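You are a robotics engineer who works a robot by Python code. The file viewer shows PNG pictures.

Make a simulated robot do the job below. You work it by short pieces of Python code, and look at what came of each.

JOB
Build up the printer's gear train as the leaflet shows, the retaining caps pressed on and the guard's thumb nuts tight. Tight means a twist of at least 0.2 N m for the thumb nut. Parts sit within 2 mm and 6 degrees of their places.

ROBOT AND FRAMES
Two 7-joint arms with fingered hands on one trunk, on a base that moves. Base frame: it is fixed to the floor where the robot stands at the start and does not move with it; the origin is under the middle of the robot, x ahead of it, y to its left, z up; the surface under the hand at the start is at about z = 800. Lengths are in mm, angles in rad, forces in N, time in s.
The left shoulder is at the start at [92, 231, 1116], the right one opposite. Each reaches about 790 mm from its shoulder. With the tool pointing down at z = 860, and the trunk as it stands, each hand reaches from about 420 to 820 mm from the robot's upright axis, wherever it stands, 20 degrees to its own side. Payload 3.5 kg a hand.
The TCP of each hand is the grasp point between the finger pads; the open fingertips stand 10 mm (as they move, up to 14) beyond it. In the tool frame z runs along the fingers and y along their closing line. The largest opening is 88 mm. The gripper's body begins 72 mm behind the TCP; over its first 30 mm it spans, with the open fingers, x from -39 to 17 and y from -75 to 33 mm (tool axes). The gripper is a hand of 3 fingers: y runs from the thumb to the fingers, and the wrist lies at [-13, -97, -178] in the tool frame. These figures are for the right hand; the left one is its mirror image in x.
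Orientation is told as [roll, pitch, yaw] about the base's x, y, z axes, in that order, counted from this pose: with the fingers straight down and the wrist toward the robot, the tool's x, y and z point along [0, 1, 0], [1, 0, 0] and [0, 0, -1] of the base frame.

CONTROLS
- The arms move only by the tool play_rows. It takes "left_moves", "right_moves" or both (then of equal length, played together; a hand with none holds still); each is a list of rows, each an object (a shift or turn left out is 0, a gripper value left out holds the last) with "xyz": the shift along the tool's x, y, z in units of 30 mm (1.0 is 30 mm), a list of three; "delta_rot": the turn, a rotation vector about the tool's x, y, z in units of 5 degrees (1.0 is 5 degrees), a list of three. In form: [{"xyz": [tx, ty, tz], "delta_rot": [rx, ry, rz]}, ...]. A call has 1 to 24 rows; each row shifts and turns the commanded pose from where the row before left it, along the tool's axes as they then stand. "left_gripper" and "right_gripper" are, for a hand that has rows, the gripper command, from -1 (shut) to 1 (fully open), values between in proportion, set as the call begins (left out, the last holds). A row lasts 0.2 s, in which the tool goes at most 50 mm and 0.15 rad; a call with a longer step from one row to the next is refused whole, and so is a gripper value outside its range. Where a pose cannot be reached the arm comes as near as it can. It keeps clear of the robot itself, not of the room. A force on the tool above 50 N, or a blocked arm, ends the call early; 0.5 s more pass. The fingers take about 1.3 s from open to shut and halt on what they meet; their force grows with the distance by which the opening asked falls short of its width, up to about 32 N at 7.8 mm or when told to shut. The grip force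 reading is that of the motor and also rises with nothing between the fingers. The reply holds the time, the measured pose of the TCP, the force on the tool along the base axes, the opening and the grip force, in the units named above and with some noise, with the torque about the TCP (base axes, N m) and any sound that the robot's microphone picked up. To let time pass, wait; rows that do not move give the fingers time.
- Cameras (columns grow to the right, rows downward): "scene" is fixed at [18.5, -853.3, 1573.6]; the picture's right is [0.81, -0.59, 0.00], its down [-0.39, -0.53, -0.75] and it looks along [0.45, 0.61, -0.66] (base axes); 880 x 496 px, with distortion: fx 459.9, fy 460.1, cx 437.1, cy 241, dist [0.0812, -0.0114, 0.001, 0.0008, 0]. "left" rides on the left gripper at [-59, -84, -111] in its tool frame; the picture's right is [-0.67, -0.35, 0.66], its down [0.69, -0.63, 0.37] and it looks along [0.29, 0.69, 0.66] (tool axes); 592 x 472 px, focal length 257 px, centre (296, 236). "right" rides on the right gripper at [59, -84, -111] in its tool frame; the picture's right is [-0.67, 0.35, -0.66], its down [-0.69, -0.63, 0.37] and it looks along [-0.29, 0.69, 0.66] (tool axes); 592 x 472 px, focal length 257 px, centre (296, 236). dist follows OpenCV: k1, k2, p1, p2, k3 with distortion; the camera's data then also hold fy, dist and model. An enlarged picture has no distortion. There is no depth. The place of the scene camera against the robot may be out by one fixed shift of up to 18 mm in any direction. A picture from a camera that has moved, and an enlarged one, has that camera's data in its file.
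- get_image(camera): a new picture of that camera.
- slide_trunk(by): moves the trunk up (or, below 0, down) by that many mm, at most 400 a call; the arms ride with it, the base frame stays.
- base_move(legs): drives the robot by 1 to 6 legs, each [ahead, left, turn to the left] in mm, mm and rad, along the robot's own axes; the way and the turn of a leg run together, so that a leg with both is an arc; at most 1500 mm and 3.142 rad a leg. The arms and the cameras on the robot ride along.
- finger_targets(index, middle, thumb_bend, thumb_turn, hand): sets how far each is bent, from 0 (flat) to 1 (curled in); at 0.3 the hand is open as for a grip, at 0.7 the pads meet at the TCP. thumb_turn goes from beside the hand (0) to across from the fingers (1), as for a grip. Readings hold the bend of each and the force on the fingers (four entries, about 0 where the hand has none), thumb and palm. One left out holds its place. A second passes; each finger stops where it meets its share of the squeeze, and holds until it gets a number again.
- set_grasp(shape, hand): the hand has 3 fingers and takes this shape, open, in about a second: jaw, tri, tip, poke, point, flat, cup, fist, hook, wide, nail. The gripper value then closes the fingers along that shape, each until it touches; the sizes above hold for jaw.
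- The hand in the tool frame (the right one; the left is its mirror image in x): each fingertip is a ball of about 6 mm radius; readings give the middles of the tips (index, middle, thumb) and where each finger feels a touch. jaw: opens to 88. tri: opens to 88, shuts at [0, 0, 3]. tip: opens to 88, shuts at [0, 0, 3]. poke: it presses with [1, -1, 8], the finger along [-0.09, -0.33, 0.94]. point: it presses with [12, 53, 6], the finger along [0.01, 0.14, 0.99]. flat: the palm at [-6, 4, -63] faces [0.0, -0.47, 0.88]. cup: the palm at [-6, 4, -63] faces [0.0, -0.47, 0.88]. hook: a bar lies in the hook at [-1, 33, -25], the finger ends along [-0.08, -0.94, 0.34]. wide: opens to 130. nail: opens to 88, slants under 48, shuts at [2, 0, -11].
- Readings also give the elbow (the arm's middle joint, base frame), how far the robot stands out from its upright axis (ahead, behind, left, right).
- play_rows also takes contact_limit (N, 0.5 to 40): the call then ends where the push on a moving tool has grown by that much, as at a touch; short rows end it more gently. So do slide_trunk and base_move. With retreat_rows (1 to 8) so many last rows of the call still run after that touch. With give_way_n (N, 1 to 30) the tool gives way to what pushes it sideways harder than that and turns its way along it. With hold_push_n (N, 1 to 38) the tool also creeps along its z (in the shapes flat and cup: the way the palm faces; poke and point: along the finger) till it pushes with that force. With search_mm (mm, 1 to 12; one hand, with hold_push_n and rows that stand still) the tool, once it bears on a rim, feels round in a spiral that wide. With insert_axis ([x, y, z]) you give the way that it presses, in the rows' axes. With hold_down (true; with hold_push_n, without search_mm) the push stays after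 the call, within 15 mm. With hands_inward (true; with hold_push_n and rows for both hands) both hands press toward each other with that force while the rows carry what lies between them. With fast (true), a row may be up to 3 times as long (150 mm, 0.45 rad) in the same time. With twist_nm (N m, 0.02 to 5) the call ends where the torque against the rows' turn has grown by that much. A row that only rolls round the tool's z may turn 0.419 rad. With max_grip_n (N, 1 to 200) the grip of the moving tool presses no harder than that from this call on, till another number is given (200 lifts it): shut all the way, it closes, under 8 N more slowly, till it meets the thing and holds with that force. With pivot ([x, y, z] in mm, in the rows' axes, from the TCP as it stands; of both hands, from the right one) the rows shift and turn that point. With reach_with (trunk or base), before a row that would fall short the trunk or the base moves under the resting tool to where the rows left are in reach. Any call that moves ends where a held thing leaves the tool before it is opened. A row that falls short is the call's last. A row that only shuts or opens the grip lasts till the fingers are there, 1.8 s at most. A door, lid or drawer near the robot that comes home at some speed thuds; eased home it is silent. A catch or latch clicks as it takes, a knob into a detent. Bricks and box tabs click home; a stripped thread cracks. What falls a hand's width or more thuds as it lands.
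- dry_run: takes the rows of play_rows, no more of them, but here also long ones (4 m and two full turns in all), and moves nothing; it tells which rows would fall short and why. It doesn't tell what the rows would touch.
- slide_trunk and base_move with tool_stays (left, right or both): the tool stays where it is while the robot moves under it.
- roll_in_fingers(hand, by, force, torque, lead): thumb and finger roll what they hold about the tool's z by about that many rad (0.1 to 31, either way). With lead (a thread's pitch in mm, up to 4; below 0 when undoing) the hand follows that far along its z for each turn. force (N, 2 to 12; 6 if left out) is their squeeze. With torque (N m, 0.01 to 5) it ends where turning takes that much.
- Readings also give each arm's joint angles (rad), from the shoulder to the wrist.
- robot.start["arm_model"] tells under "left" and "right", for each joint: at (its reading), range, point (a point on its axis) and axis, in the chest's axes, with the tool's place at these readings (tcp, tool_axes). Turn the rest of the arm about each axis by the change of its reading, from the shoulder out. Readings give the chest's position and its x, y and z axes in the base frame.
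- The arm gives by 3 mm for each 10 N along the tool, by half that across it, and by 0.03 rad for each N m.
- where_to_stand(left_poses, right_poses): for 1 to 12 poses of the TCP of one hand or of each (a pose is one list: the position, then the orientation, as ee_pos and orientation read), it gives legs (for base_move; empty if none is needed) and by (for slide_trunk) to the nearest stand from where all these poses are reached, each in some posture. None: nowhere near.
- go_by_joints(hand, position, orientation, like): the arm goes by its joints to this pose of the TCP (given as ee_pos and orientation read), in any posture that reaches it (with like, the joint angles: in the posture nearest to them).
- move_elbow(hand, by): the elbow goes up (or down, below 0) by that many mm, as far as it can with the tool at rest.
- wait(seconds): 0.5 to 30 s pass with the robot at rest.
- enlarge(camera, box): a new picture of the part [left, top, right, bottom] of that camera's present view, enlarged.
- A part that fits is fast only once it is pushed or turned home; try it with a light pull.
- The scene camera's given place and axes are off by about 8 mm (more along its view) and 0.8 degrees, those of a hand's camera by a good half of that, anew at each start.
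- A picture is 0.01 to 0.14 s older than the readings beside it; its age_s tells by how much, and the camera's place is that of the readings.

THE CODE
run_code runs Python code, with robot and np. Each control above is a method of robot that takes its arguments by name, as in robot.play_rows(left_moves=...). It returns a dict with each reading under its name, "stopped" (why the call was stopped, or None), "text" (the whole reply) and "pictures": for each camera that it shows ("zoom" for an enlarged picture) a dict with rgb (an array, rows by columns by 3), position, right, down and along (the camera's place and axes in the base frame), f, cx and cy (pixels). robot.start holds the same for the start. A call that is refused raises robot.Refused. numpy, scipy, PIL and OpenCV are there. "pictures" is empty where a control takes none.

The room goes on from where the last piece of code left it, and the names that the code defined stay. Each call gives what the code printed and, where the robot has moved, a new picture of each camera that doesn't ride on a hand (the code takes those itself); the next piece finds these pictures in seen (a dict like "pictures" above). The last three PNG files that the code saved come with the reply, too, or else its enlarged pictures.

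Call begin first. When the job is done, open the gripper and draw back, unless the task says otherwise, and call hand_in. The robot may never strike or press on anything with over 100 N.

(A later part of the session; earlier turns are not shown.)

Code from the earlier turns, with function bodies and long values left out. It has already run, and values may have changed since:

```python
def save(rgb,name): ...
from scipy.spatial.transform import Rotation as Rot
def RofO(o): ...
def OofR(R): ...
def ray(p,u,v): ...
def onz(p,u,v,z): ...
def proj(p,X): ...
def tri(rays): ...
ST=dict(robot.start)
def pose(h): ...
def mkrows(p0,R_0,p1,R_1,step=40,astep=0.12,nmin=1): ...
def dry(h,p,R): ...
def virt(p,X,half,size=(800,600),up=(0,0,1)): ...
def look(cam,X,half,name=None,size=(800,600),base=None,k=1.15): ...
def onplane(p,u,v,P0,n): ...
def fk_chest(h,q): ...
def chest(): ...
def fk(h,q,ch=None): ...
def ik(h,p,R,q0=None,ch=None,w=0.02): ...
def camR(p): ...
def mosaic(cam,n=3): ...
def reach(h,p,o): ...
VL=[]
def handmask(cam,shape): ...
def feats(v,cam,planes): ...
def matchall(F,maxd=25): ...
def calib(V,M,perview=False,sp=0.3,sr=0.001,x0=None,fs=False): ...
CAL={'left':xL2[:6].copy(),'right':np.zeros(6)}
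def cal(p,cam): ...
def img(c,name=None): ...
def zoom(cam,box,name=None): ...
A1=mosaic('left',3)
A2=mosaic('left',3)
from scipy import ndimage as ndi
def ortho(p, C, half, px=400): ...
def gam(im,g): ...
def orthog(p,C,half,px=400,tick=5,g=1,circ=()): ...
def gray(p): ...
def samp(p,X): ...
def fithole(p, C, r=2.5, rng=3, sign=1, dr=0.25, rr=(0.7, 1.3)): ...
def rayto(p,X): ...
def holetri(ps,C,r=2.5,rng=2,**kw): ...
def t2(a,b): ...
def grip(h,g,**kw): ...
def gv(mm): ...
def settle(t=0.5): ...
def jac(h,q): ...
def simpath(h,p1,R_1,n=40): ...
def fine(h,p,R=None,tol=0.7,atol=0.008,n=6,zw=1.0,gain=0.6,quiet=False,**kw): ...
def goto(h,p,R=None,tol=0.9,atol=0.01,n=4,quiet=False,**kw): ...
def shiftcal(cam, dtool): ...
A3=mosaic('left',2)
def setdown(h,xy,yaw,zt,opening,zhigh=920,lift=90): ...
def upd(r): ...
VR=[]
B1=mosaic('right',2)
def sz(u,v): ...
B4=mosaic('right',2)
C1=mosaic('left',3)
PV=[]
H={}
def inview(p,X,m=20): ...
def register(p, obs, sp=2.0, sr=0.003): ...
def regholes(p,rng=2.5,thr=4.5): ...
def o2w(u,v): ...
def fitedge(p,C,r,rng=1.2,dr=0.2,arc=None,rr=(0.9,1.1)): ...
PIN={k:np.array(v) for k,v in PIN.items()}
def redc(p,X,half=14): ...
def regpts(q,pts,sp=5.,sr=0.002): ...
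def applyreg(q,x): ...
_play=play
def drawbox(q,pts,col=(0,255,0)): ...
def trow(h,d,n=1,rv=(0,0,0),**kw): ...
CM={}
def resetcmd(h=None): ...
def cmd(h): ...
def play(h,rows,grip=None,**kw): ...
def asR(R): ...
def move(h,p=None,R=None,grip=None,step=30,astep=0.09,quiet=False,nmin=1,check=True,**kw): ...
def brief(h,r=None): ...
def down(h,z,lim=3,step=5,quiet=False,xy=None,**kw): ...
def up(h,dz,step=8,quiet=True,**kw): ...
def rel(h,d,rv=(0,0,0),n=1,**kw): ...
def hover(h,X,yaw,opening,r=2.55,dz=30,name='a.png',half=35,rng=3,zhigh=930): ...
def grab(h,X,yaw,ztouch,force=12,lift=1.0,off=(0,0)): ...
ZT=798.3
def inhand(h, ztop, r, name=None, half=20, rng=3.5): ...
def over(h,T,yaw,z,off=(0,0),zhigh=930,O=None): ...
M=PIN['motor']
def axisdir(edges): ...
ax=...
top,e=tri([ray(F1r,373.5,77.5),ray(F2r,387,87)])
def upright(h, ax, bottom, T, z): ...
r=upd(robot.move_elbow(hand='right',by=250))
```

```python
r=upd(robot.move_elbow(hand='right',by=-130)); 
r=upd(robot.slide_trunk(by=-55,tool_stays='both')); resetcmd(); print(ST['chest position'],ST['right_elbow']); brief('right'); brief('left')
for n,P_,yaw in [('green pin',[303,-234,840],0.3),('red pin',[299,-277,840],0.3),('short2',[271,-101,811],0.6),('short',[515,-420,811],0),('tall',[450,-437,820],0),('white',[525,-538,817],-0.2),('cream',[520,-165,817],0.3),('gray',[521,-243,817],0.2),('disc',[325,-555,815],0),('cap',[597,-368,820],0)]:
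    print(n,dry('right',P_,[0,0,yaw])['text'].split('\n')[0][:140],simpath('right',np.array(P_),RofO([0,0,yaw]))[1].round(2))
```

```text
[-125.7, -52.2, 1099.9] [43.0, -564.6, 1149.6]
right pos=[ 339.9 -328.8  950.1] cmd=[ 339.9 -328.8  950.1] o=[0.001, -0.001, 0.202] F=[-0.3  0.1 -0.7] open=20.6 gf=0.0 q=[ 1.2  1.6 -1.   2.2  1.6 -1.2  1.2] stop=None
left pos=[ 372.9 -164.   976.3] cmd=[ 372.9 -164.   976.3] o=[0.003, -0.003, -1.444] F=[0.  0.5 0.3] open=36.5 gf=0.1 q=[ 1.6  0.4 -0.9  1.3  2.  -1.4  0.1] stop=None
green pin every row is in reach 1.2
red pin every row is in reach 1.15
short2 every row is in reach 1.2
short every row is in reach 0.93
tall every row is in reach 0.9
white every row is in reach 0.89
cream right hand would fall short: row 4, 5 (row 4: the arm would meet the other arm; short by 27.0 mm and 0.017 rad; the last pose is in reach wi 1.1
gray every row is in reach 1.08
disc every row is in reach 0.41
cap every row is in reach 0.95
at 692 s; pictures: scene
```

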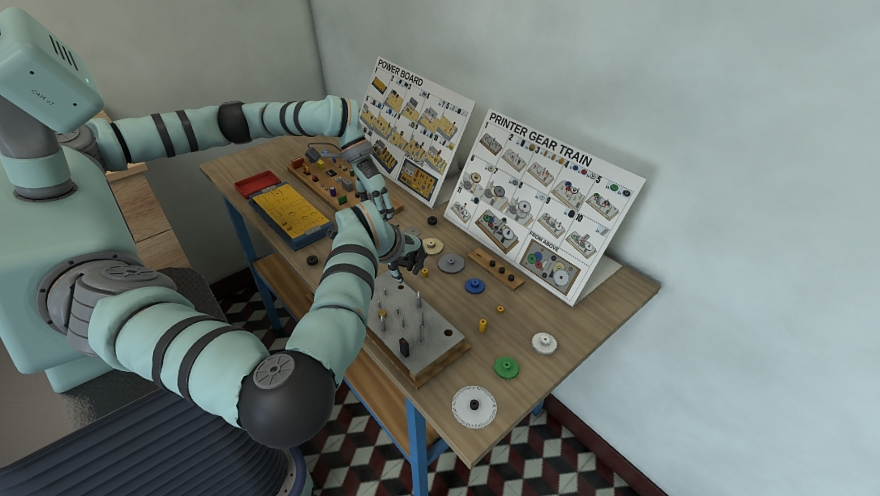

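```python
move('left',[370,-170,925],[0,0,-1.45],step=10)
f,q=hover('right',[450,-437,ZT+24],0.07,26,r=2.7,half=25,rng=5)
assert f[2]>4
X=f[0]
r=move('right',[X[0],X[1],845],[0,0,0.07],quiet=True)
r=down('right',819,lim=2,step=3); assert not r['stopped']
grip('right',-1,max_grip_n=14); settle(); brief('right'); print(ST['right_fingertips'],ST.get('right_touch'))
ZG=pose('right')[0][2]; ztop=ZT+24-ZG; print(ZG,ztop)
up('right',25,step=4)
o,q=inhand('right',ztop,2.7,'b.png',half=25)
```

```text
left pos=[ 372.5 -170.8  924.2] cmd=[ 371.2 -170.4  924.6] o=[-0.001, -0.002, -1.452] F=[-0.5  0.2 -0.2] open=36.5 gf=0.1 q=[ 1.5  0.4 -1.   1.3  1.9 -1.4  0.1] stop=None
hover [ 449.5 -437.5  853.9] (array([ 451.65, -434.95,  822.3 ]), np.float64(2.8024999999999998), np.float32(6.5589614))
right pos=[ 450.5 -435.9  818. ] cmd=[ 451.4 -435.1  818.8] o=[0.006, 0.002, 0.067] F=[ 0.1  0.3 -0.8] open=24.9 gf=0.1 q=[ 1.   1.3 -1.   1.5  1.4 -0.9  0.8] stop=None
right pos=[ 450.9 -436.3  818.1] cmd=[ 451.4 -435.1  818.8] o=[0.006, 0.0, 0.067] F=[-0.2  0.1 -0.3] open=6.9 gf=14.1 q=[ 1.   1.3 -1.   1.5  1.4 -0.9  0.8] stop=None
[[7.6, 10.6, 2.8], [-7.2, 7.9, 3.2], [1.6, -6.5, 1.6]] [[5.1, 8.1, 3.4], [-4.1, 4.8, 3.5], [1.0, -4.1, 1.7]]
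818.1 4.199999999999932
in hand [ 0.18 -2.24 -4.2 ] 1.89 2.3
at 707 s; pictures: scene, a.png, b.png
```

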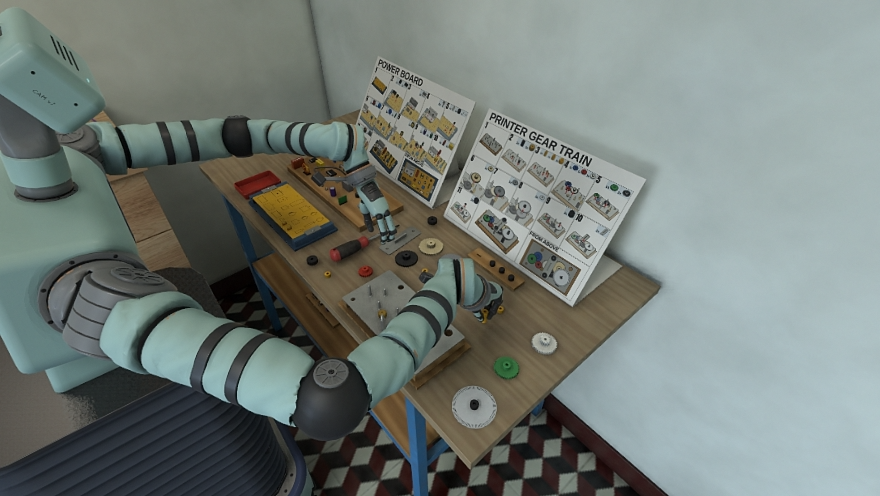

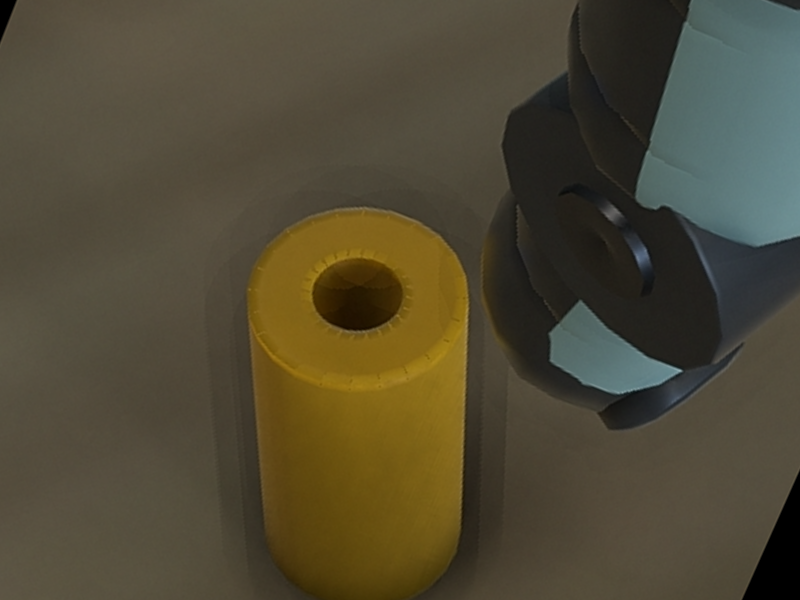

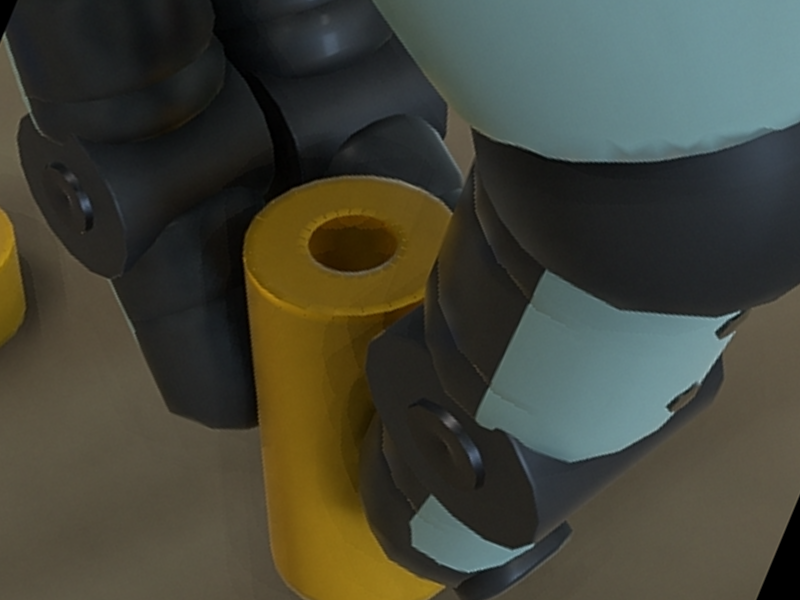

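```python
def Rt(yaw,t=0,s=0): return RofO([0,0,yaw])@Rot.from_rotvec([t,s,0]).as_matrix()
def over(h,T,R,z,off=(0,0,0),zhigh=930):
    XY=np.array(T[:2])-(R@np.array(off,float))[:2]
    p0=cmd(h)[0]
    if p0[2]<zhigh-5: up(h,zhigh-p0[2],step=15)
    move(h,[XY[0],XY[1],zhigh],R,quiet=True,step=25)
    if z<zhigh-40: move(h,[XY[0],XY[1],max(z+15,905)],R,quiet=True,step=10)
    r=down(h,z,lim=2,step=4,xy=XY); settle(); return r
T=PIN['gray']
over('right',T,Rt(0.07,-0.1),912,(0,1,10),zhigh=940)
F2=look('right',T+[0,0,14],24,'b.png')
F1=look('left',T+[2,-2,14],24,'a.png',size=(800,800))
```

```text
right pos=[ 317.6 -400.2  912.5] cmd=[ 315.5 -401.4  912.1] o=[-0.004, -0.101, 0.066] F=[0.2 0.7 0.1] open=1.5 gf=13.7 q=[ 0.9  1.8 -0.9  2.3  1.2 -0.8  1.3] stop=None
at 713 s; pictures: scene, b.png, a.png
```

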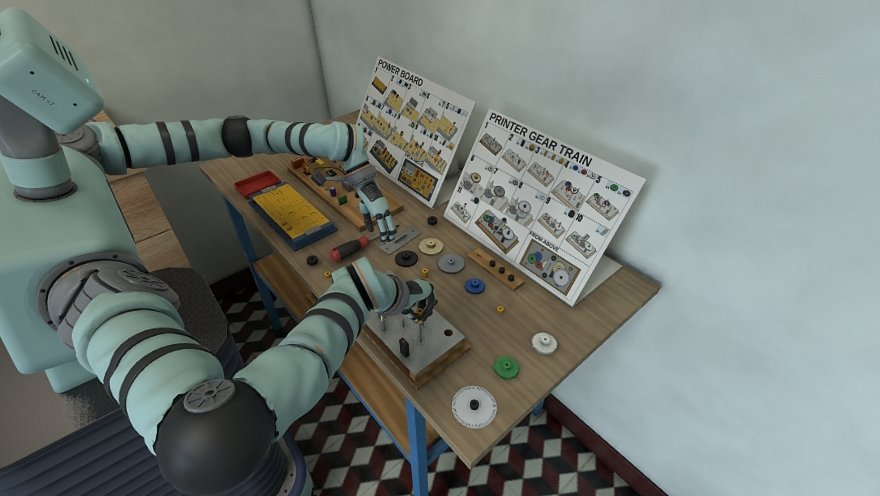

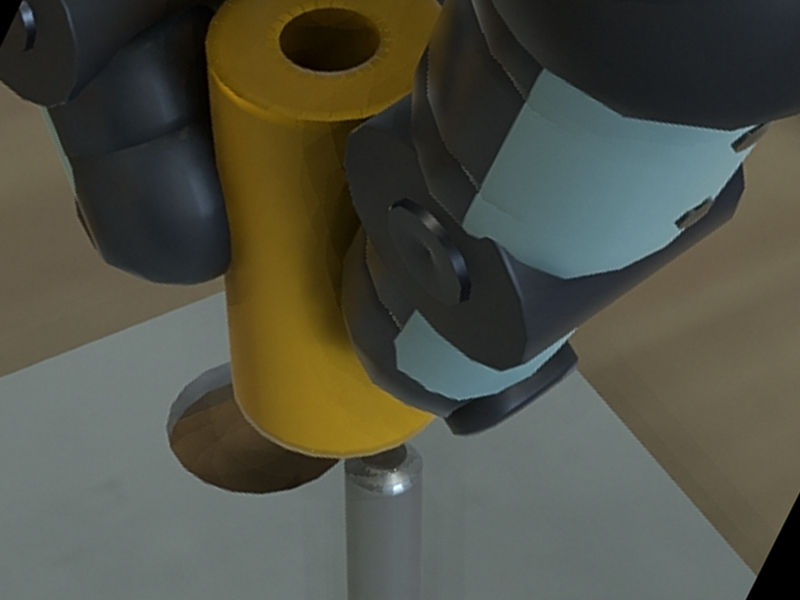

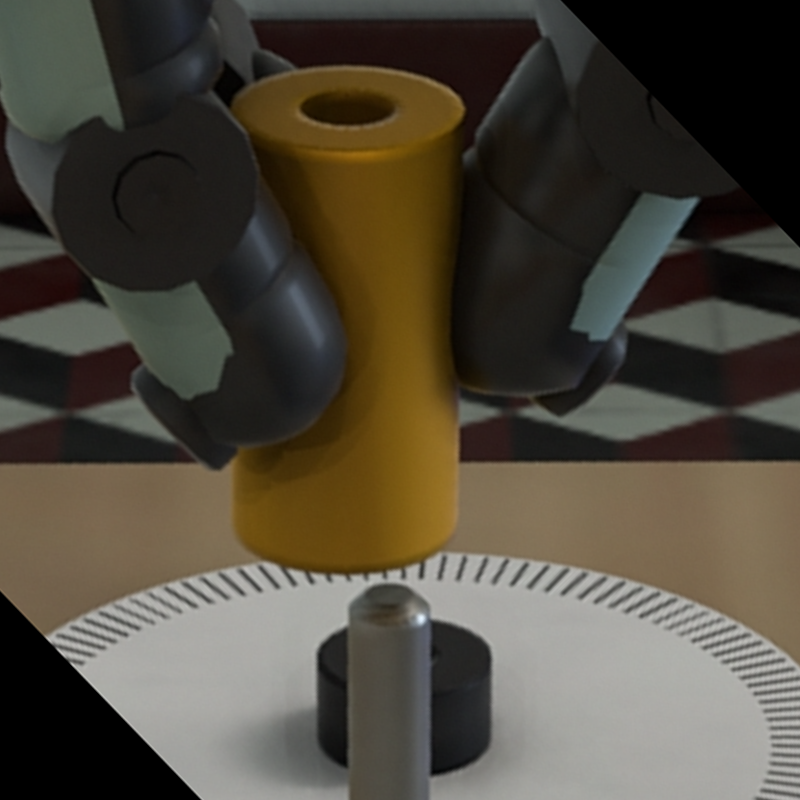

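```python
XY=pose('right')[0][:2]-[2.6,1.4]
move('right',[*XY,911],quiet=True)
r=down('right',896,lim=3,step=1,xy=XY)
if not r['stopped']:
    r=down('right',852,lim=4,step=3)
    if not r['stopped']: r=down('right',842,lim=3,step=1)
settle()
F1=look('left',T+[2,-2,-35],40,'a.png')
```

```text
right pos=[ 315.5 -401.4  906.5] cmd=[ 314.9 -401.6  906.5] o=[-0.006, -0.101, 0.066] F=[-0.5  1.8  1.2] open=2.9 gf=14.0 q=[ 0.9  1.8 -0.9  2.3  1.2 -0.8  1.3] stop=stopped in row 7 (right hand): the force on the tool changed by as much as
at 716 s; pictures: scene, a.png
```

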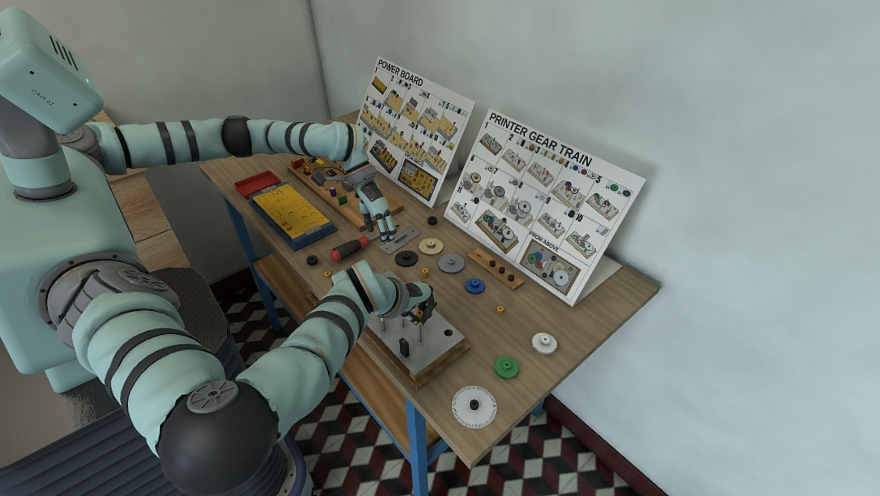

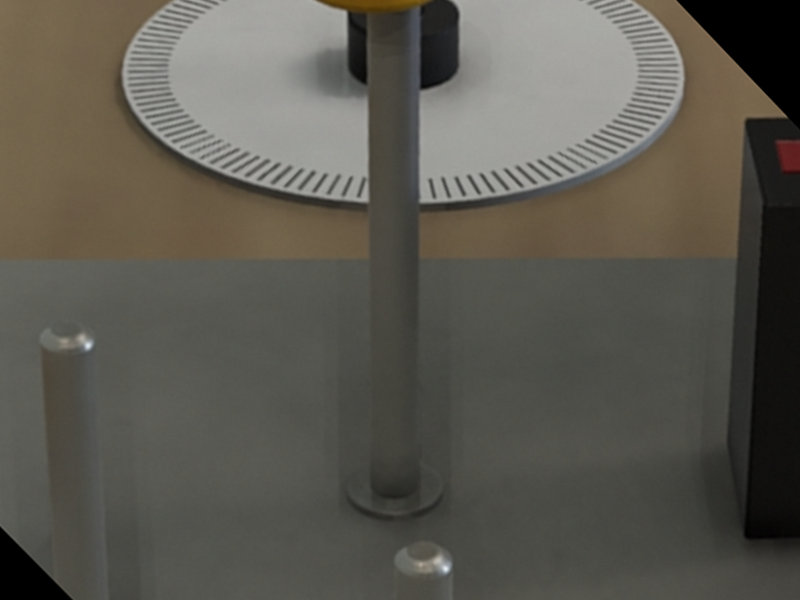

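```python
F2=look('right',T+[0,0,8],20,'b.png')
F1=look('left',T+[2,-2,8],20,'a.png')
XY=cmd('right')[0][:2]+[0,0.7]
r=down('right',896,lim=6,step=1,xy=XY)
```

```text
right pos=[ 315.4 -401.5  906. ] cmd=[ 314.9 -401.6  906. ] o=[-0.006, -0.101, 0.066] F=[-0.6 -1.5  1.8] open=2.8 gf=14.7 q=[ 0.9  1.8 -0.9  2.3  1.2 -0.8  1.3] stop=stopped in row 6 (right hand): the force on the tool changed by as much as
at 718 s; pictures: scene, b.png, a.png
```

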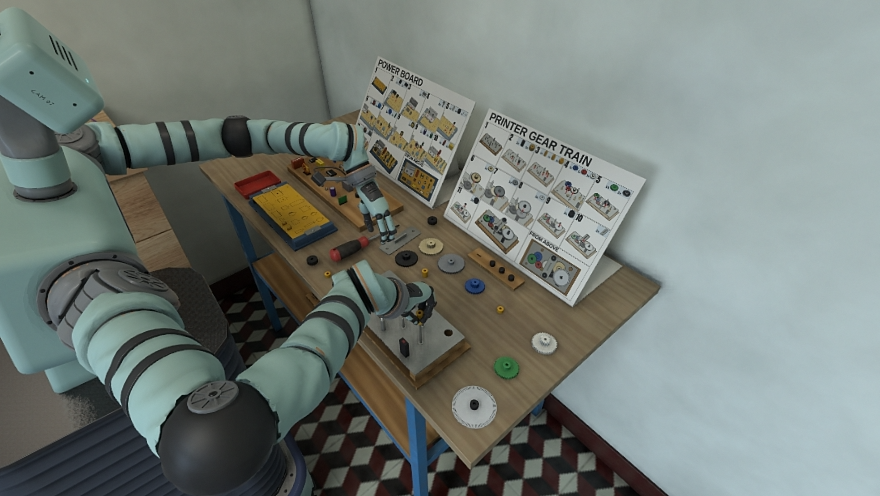

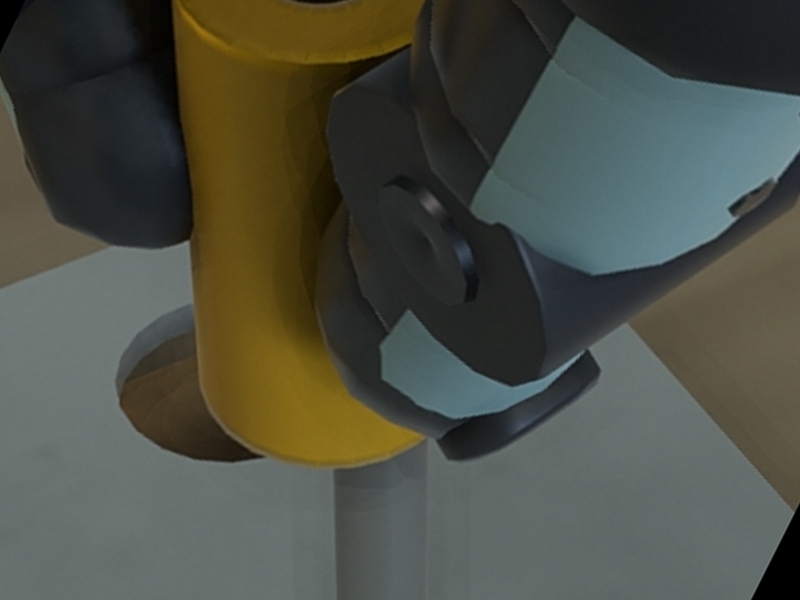

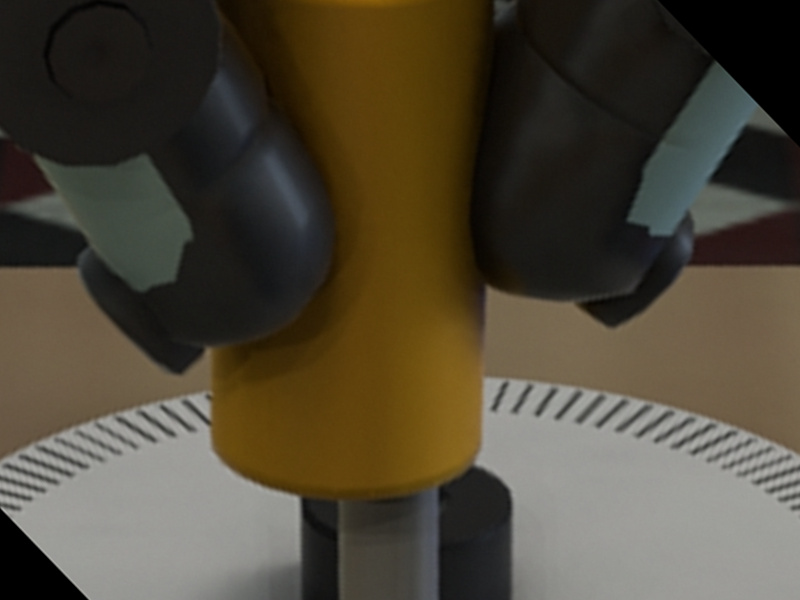

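```python
print(ST['right_fingertips'],ST.get('right_touch'))
XY=pose('right')[0][:2]-[2.1,1.4]
up('right',3.5); move('right',[*XY,909]); settle(); print(ST['right_fingertips'],ST.get('right_touch'))
F2=look('right',T+[0,0,8],20,'b.png')
F1=look('left',T+[2,-2,8],20,'a.png')
```

```text
[[10.5, 9.7, 3.4], [-7.4, 4.4, 1.3], [1.1, -6.1, 2.3]] [[7.0, 7.6, 3.1], [-3.0, 5.1, 3.6], [1.2, -2.0, 1.4]]
right pos=[ 312.  -403.1  908.7] cmd=[ 313.1 -402.9  909. ] o=[-0.005, -0.1, 0.064] F=[-0.1 -0.7 -0.6] open=2.8 gf=13.9 q=[ 0.9  1.8 -0.9  2.3  1.2 -0.8  1.3] stop=None
[[10.5, 9.7, 3.4], [-7.4, 4.5, 3.4], [1.1, -6.1, 2.3]] [[7.7, 8.2, 2.7], [-3.8, 5.4, 2.9], [1.3, -2.1, 2.7]]
at 719 s; pictures: scene, b.png, a.png
```

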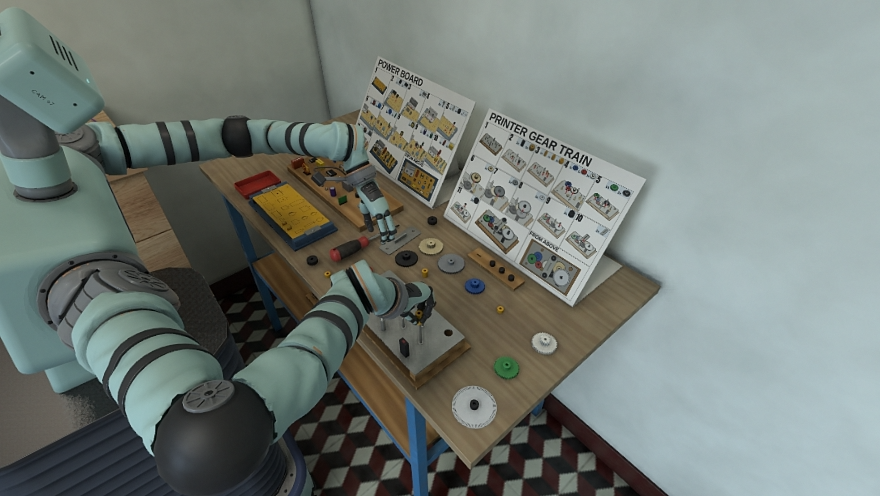

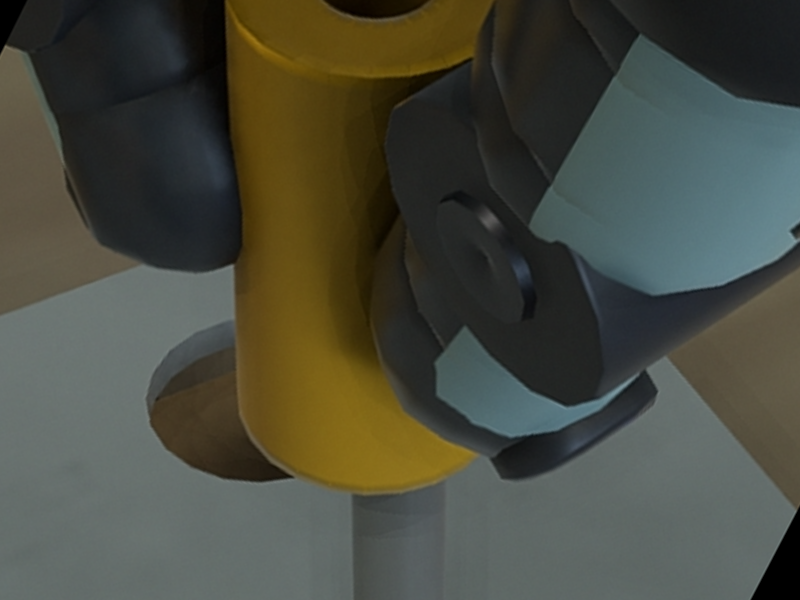

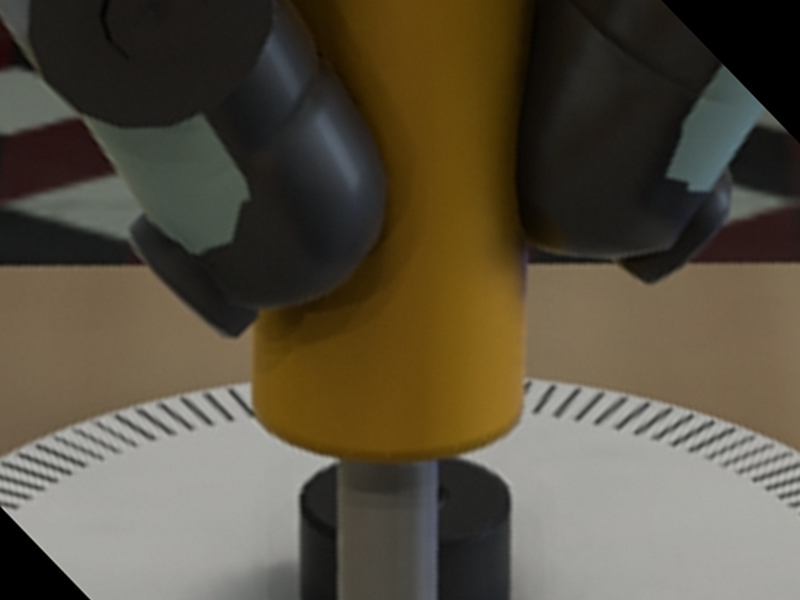

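```python
def yellow(im):
    a=im.astype(float); return (a[...,0]>1.15*a[...,1])&(a[...,1]>2.0*a[...,2]+8)
def edges_row(mask,v0,v1):
    m=mask[v0:v1].mean(0)>0.5; lab,n=ndi.label(m); k=np.argmax(np.bincount(lab)[1:])+1; u=np.where(lab==k)[0]; return u[0],u[-1]+1
pl=img('left')
XY=cmd('right')[0][:2]+[0,-1.3]; move('right',[*XY,910],quiet=True)
for i in range(7):
    trow('right',(0,0,-4),2); trow('right',(0,0,4),2); settle()
    q=look('left',T+[2,-2,8],20,base=pl); a,b=edges_row(yellow(q['rgb']),335,365)
    pr=img('right'); qc=look('right',H['C'],14,base=pr); 
    qg=look('right',T+[0,0,-20],10,base=pr); g=gray(qg)[250:350].mean(0); gg=np.abs(np.gradient(ndi.gaussian_filter1d(g,2)))
    u1=230+gg[230:380].argmax(); u2=420+gg[420:570].argmax()
    print(pose('right')[0]-cmd('right')[0],cmd('right')[0],'true x',round(-((a+b)/2-387)/20,2),'pin left',round(-((u1+u2)/2-400)/40,2),round((u2-u1)/40,1),pr['position']-pose('right')[0])
save(q['rgb'],'a.png'); save(qg['rgb'],'b.png')
```

```text
[ 0.32  0.95 -0.43] [ 313.08 -403.85  909.63] true x 0.28 pin left 0.08 6.0 [-97.18  47.17  95.45]
[-0.1  -0.18 -1.09] [ 313.2  -403.92  909.39] true x -0.12 pin left 0.06 6.1 [-97.18  48.47  96.45]
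[ 0.47 -0.75 -0.63] [ 313.13 -404.05  909.23] true x 0.52 pin left 0.84 4.9 [-99.27  48.46  95.16]
[ 0.81 -0.48 -0.31] [ 313.29 -404.02  909.41] true x 0.82 pin left -0.46 6.1 [-97.58  46.97  96.15]
[0.49 0.67 0.02] [ 313.51 -403.97  909.28] true x 0.75 pin left -0.65 6.0 [-96.79  45.97  95.14]
[ 0.03 -0.95 -0.22] [ 313.57 -403.95  909.22] true x 0.42 pin left -0.59 6.0 [-96.69  47.37  95.24]
[-0.45 -0.33  0.46] [ 313.55 -404.07  909.24] true x 0.55 pin left -0.6 6.0 [-96.09  47.07  95.24]
at 733 s; pictures: scene, a.png, b.png
```

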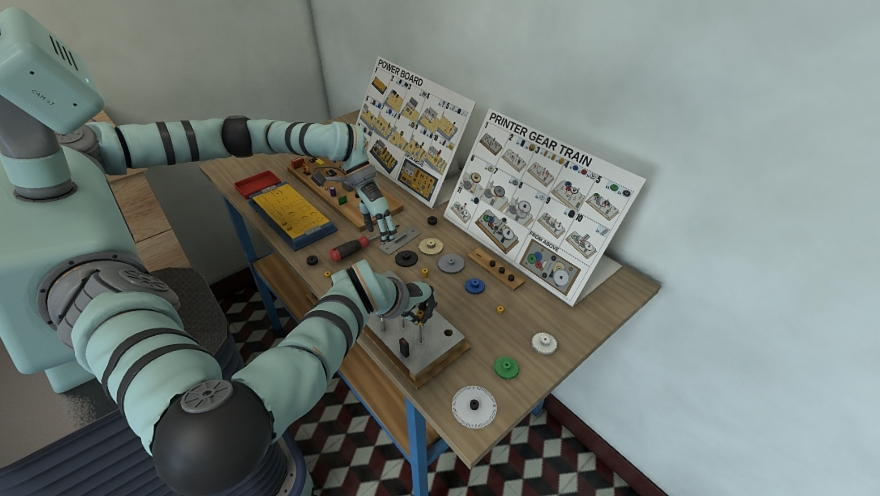

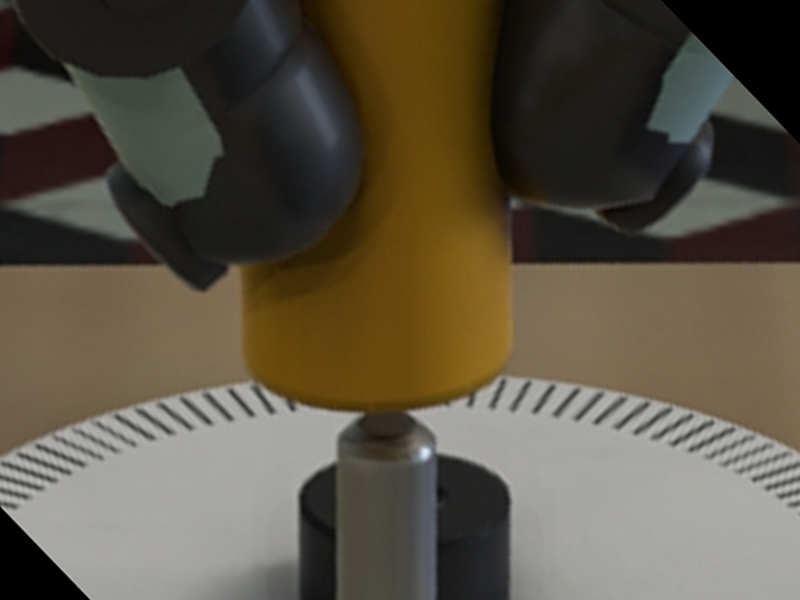

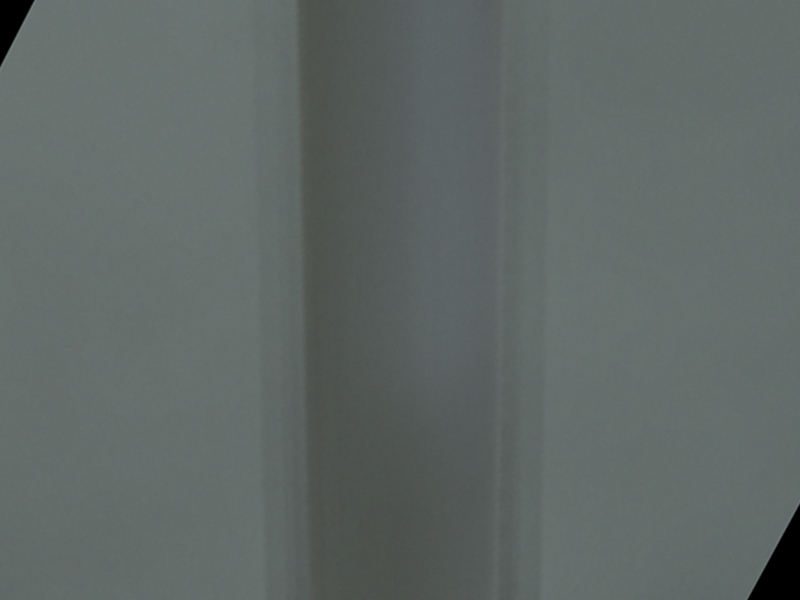

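```python
MOUNT={}
for h,V in (('right',VR+PV+[B1,B4]),('left',VL+[A1,A2,A3,C1])):
    D=[];Rs=[]
    for v in V:
        P_,Rc=v.get('nom',(v['position'],camR(v))); pt,Rt_=v['tcp']
        D.append(Rc.T@(np.array(P_)-pt)); Rs.append(Rt_.T@Rc)
    Rm=Rot.from_matrix(np.array(Rs)).mean(); dev=(Rm.inv()*Rot.from_matrix(np.array(Rs))).as_rotvec()*1000
    print(h,np.mean(D,0),np.std(D,0),Rm.as_matrix()@np.mean(D,0),dev.std(0))
    MOUNT[h]=Rm.as_matrix().T@np.array([59 if h=='right' else -59,-84,-111.])
def cal(p,cam):
    if cam not in CAL or p.get('cal'): return p
    x=CAL[cam]; Rc=camR(p); q=dict(p); P_=np.array(p['position'],float)
    P2=CM[cam]['p']+Rc@MOUNT[cam]
    if np.linalg.norm(P2-P_)<4: P_=P2 if CM[cam]['n']>=4 else (P2+P_)/2
    q['position']=P_+Rc@x[:3]; R=Rc@Rot.from_rotvec(x[3:6]/1000).as_matrix()
    q['right'],q['down'],q['along']=R.T; q['cal']=True; q['nom']=(np.array(p['position']),Rc)
    return q
def play(h,rows,grip=None,**kw):
    p,R=cmd(h); p0=p.copy(); R_0=R.copy(); c=CM[h]
    r=_play(h,rows,grip,**kw)
    for l in r['text'].split('\n'):
        if l.startswith('heard'): print('   >>',l)
    for w in rows:
        p=p+R@(30*np.array(w.get('xyz',[0,0,0]))); R=R@Rot.from_rotvec(np.radians(5)*np.array(w.get('delta_rot',[0,0,0]))).as_matrix()
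    pm,Rm=pose(h); L=np.linalg.norm(p-p0); A=np.linalg.norm(Rot.from_matrix(R_0.T@R).as_rotvec())
    if any(k in kw for k in('hold_push_n','give_way_n','reach_with','twist_nm','pivot')): resetcmd(h)
    elif r['stopped']:
        if L>1e-6 and A<0.02: d=(p-p0)/L; c['p']=p0+d*((pm-p0)@d); c['R']=R
        else: resetcmd(h)
    else:
        c['p'],c['R']=p,R
        free=np.linalg.norm(ST[h+'_wrist_force'])<2.0
        if free and (L>12 or (L>1.5 and c['n']<6)):
            c['n']=min(c['n']+1,12); g=np.array([1,1,2.])/c['n'] if c['n']>4 else 1/c['n']; c['p']=p+(pm-p)*g
        if free and (A>0.1 or (A>0.01 and c['m']<4)): c['m']=min(c['m']+1,10); c['R']=R@Rot.from_rotvec(Rot.from_matrix(R.T@Rm).as_rotvec()/c['m']).as_matrix()
    return r
XY=cmd('right')[0][:2]+[-0.5,0.1]
move('right',[*XY,909],quiet=True)
r=down('right',896,lim=4,step=1,xy=XY)
if not r['stopped']:
    r=down('right',852,lim=4,step=3)
    if not r['stopped']: r=down('right',842,lim=3,step=1)
settle()
F1=look('left',T+[2,-2,-25],45,'a.png')
```

```text
right [   3.25  -27.3  -148.87] [0.64 0.8  1.15] [  59.05  -85.04 -110.45] [1.14 0.93 1.43]
left [  -4.64  -27.9  -148.3 ] [0.81 1.14 0.73] [ -58.32  -83.76 -111.26] [1.31 1.43 1.19]
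right pos=[ 313.3 -402.9  897.2] cmd=[ 313.1 -403.9  896.3] o=[-0.001, -0.099, 0.065] F=[-0.3  1.2  0.2] open=1.5 gf=14.0 q=[ 0.9  1.8 -0.9  2.3  1.1 -0.8  1.3] stop=None
right pos=[ 313.1 -404.   858.2] cmd=[ 313.1 -403.9  858.2] o=[-0.001, -0.099, 0.067] F=[-0.5  1.6 -1.1] open=1.6 gf=13.9 q=[ 0.8  1.8 -0.9  2.2  0.9 -0.8  1.4] stop=stopped in row 15 (right hand): the force on the tool changed by as much as
at 741 s; pictures: scene, a.png
```

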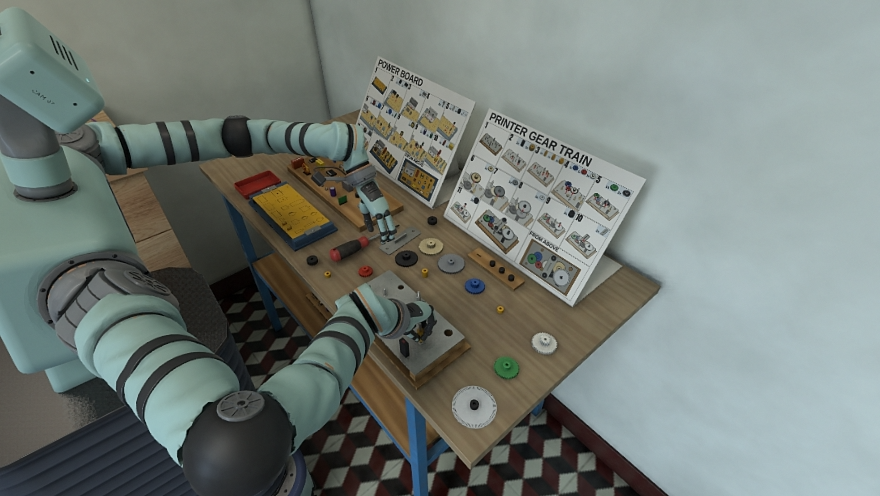

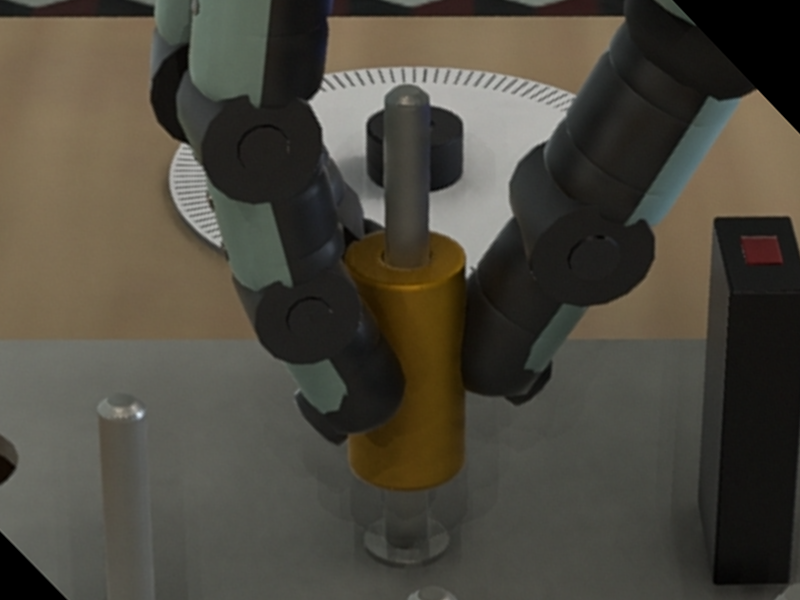

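```python
r=down('right',853,lim=7,step=1,xy=cmd('right')[0][:2]+[0.3,0.6])
grip('right',gv(17)); settle(); brief('right')
up('right',50,step=4,contact_limit=6); up('right',25,step=10); settle()
F1=look('left',T+[2,-2,-30],45,'a.png')
```

```text
right pos=[ 314.2 -403.5  852.2] cmd=[ 313.4 -403.3  853. ] o=[-0.001, -0.099, 0.067] F=[ 0.3  1.7 -0.1] open=2.3 gf=13.4 q=[ 0.8  1.7 -0.9  2.2  0.9 -0.8  1.4] stop=None
   >> heard: pop
right pos=[ 314.4 -403.8  852.2] cmd=[ 313.4 -403.3  853. ] o=[-0.001, -0.099, 0.065] F=[0.2 0.  0.2] open=19.1 gf=0.1 q=[ 0.8  1.7 -0.9  2.2  0.9 -0.8  1.4] stop=None
at 749 s; pictures: scene, a.png
```

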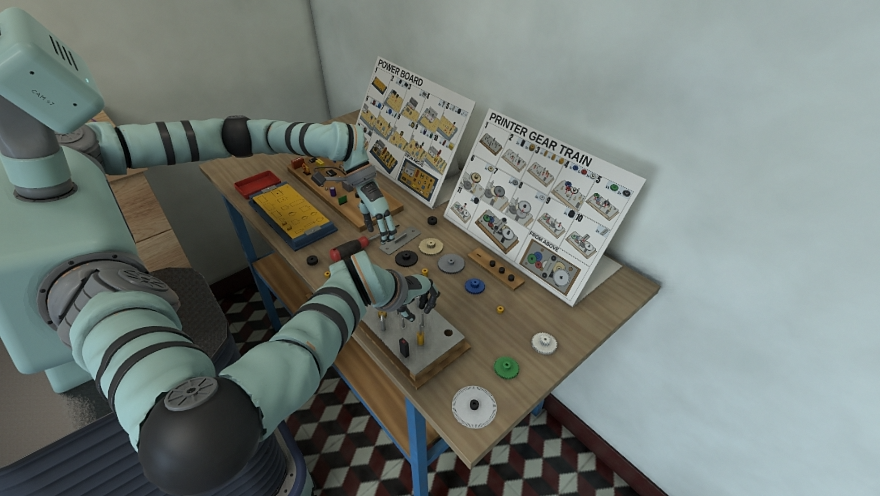

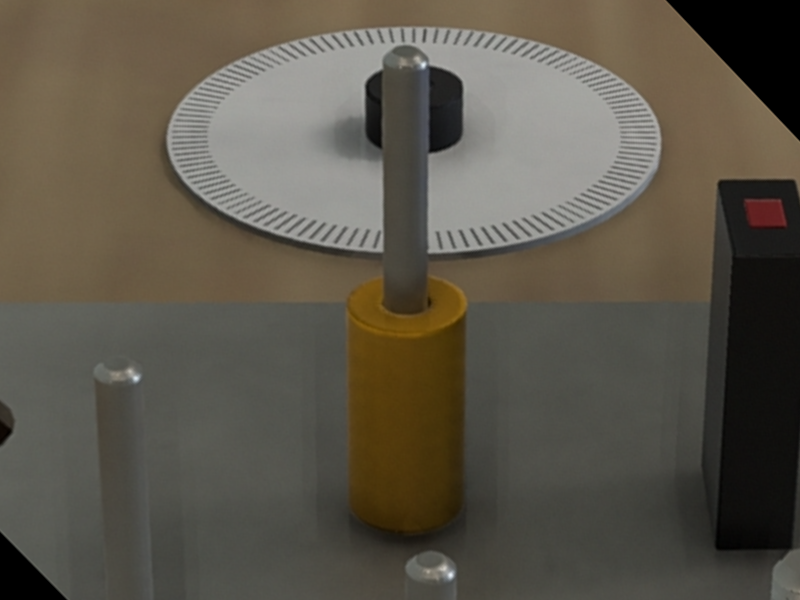

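```python
LOBS=[370,-170,925]; LPARK=[330,-20,980]
def two(T,half=20,name='a.png',dz=6,loff=(1.5,-2,0)):
    F2=look('right',T+[0,0,dz],half,size=(440,560),k=1.45); F1=look('left',T+np.array(loff)+[0,0,dz],half,size=(440,560),k=1.45)
    save(np.hstack([F1['rgb'],F2['rgb']]),name); return F1,F2
def hover(h,X,R,opening,r=2.55,dz=30,name=None,half=35,rng=3,zhigh=930):
    if opening: grip(h,gv(opening))
    p0=cmd(h)[0]
    if p0[2]<zhigh-5: up(h,zhigh-p0[2],step=15)
    move(h,[X[0],X[1],zhigh],R,quiet=True)
    move(h,[X[0],X[1],min(zhigh-5,X[2]+dz+25)],R,step=14,quiet=True)
    rr=down(h,X[2]+dz,quiet=True,xy=X); assert not rr['stopped']; settle()
    q=look(h,X,half,name); f=fithole(q['raw'],X,r,rng) if r else None; print('hover',cmd(h)[0],f)
    return f,q
TT=-0.09
move('left',LPARK,[0,0,-1.3])
R_=Rt(0.2,TT)
f,q=hover('right',[442,-231,ZT+17],R_,25,r=2.7,half=25,rng=6)
assert f[2]>4 and abs(f[1]-2.75)<0.2
X=f[0]
move('right',[X[0],X[1],840],R_,quiet=True)
r=down('right',814,lim=2,step=3); assert not r['stopped']
grip('right',-1,max_grip_n=9); settle(); brief('right'); print(ST['right_fingertips'],ST.get('right_touch'))
up('right',25,step=4)
T=PIN['cream']; R_=Rt(-0.1,TT)
over('right',T,R_,886,(0,1,0))
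move('left',LOBS,[0,0,-1.45]); settle(); brief('right')
F1,F2=two(T,dz=10)
```

```text
left pos=[332.3 -17.5 980.5] cmd=[330.8 -19.2 980.2] o=[-0.001, -0.001, -1.304] F=[ 0.2  0.  -0.2] open=36.5 gf=0.1 q=[ 1.4  0.9 -0.9  1.8  2.  -1.4  0.3] stop=None
hover [ 441.99 -231.06  845.17] (array([ 448. , -235. ,  815.3]), np.float64(1.89), np.float32(4.3460937))
Traceback (most recent call last):
  File "code105", line 19, in <module>
    assert f[2]>4 and abs(f[1]-2.75)<0.2
           ^^^^^^^^^^^^^^^^^^^^^^^^^^^^^
AssertionError
at 758 s; pictures: scene, 1293_zoom.png
```

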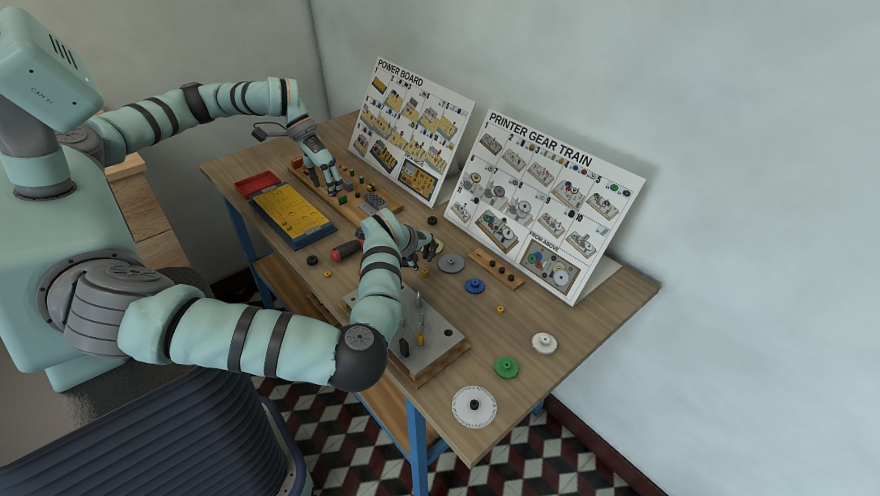

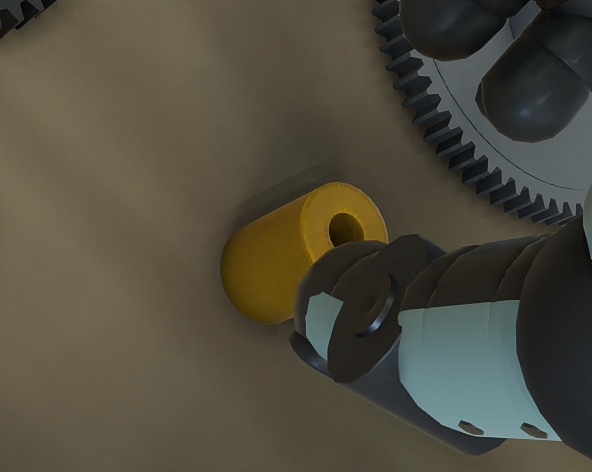

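```python
def hover(h,X,R,opening,r=2.55,dz=32,name='h.png',half=35,rng=3,zhigh=930):
    if opening: grip(h,gv(opening))
    R=asR(R); XY=np.array(X,float)-R@[9,3,0]
    p0=cmd(h)[0]
    if np.linalg.norm(p0[:2]-XY[:2])>25:
        if p0[2]<zhigh-5: up(h,zhigh-p0[2],step=15)
        move(h,[XY[0],XY[1],zhigh],R,quiet=True)
        move(h,[XY[0],XY[1],min(zhigh-5,X[2]+dz+25)],R,step=14,quiet=True)
    rr=move(h,[XY[0],XY[1],X[2]+dz],R,step=5,quiet=True,contact_limit=3); assert not rr['stopped']; settle()
    q=look(h,X,half); f=fithole(q['raw'],X,r,rng,rr=(0.85,1.15)) if r else None; print('hover',cmd(h)[0],f)
    if name: save(orthog(q['raw'],f[0] if f else X,half*0.8,300,circ=[f[1]] if f else []),name)
    return f,q
X=onz(q['raw'],345,231,ZT+17); print(X)
f,q=hover('right',X,R_,25,r=2.7,half=25,rng=3)
assert f[2]>4 and abs(f[1]-2.75)<0.2
X=f[0]
move('right',[X[0],X[1],840],R_,quiet=True)
r=down('right',814,lim=2,step=3); assert not r['stopped']
grip('right',-1,max_grip_n=9); settle(); brief('right'); print(ST['right_fingertips'],ST.get('right_touch'))
up('right',25,step=4)
T=PIN['cream']; R_=Rt(-0.1,TT)
over('right',T,R_,886,(0,1,0))
move('left',LOBS,[0,0,-1.45]); settle(); brief('right')
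F1,F2=two(T,dz=10)
```

```text
[ 448.53 -235.54  815.3 ]
hover [ 447.36 -244.94  847.15] (array([ 447.98, -236.19,  815.3 ]), np.float64(2.75125), np.float32(7.9456563))
right pos=[ 448.1 -237.6  814.4] cmd=[ 448.  -236.3  814.1] o=[-0.002, -0.09, 0.196] F=[0.6 0.9 0.4] open=26.2 gf=0.1 q=[ 1.1  1.  -1.   1.7  1.  -1.2  1.2] stop=None
right pos=[ 448.4 -237.4  813.9] cmd=[ 448.  -236.3  814.1] o=[-0.002, -0.09, 0.196] F=[ 1.2 -0.5  0.9] open=5.1 gf=6.1 q=[ 1.1  1.  -1.   1.7  1.  -1.2  1.2] stop=None
[[7.5, 7.1, 4.2], [-6.6, 7.1, 3.2], [-0.1, -11.7, 1.9]] [[5.1, 3.5, 3.3], [-4.9, 4.3, 3.1], [0.8, -6.6, 2.9]]
right pos=[ 342.6 -369.   884.9] cmd=[ 343.8 -369.4  885.8] o=[0.005, -0.086, -0.095] F=[-0.5  0.1  0. ] open=5.1 gf=6.8 q=[ 1.   1.6 -0.9  2.2  1.1 -1.2  1.6] stop=None
left pos=[ 370.7 -171.2  924.3] cmd=[ 370.2 -170.3  924.8] o=[-0.001, -0.004, -1.449] F=[1.1 0.3 1.1] open=36.5 gf=0.0 q=[ 1.5  0.4 -1.   1.3  1.9 -1.4  0.1] stop=None
right pos=[ 342.6 -369.5  884.7] cmd=[ 343.8 -369.4  885.8] o=[0.005, -0.086, -0.097] F=[ 0.2 -0.3 -0.2] open=4.9 gf=6.3 q=[ 1.   1.6 -0.9  2.2  1.1 -1.2  1.6] stop=None
at 777 s; pictures: scene, h.png, a.png
```

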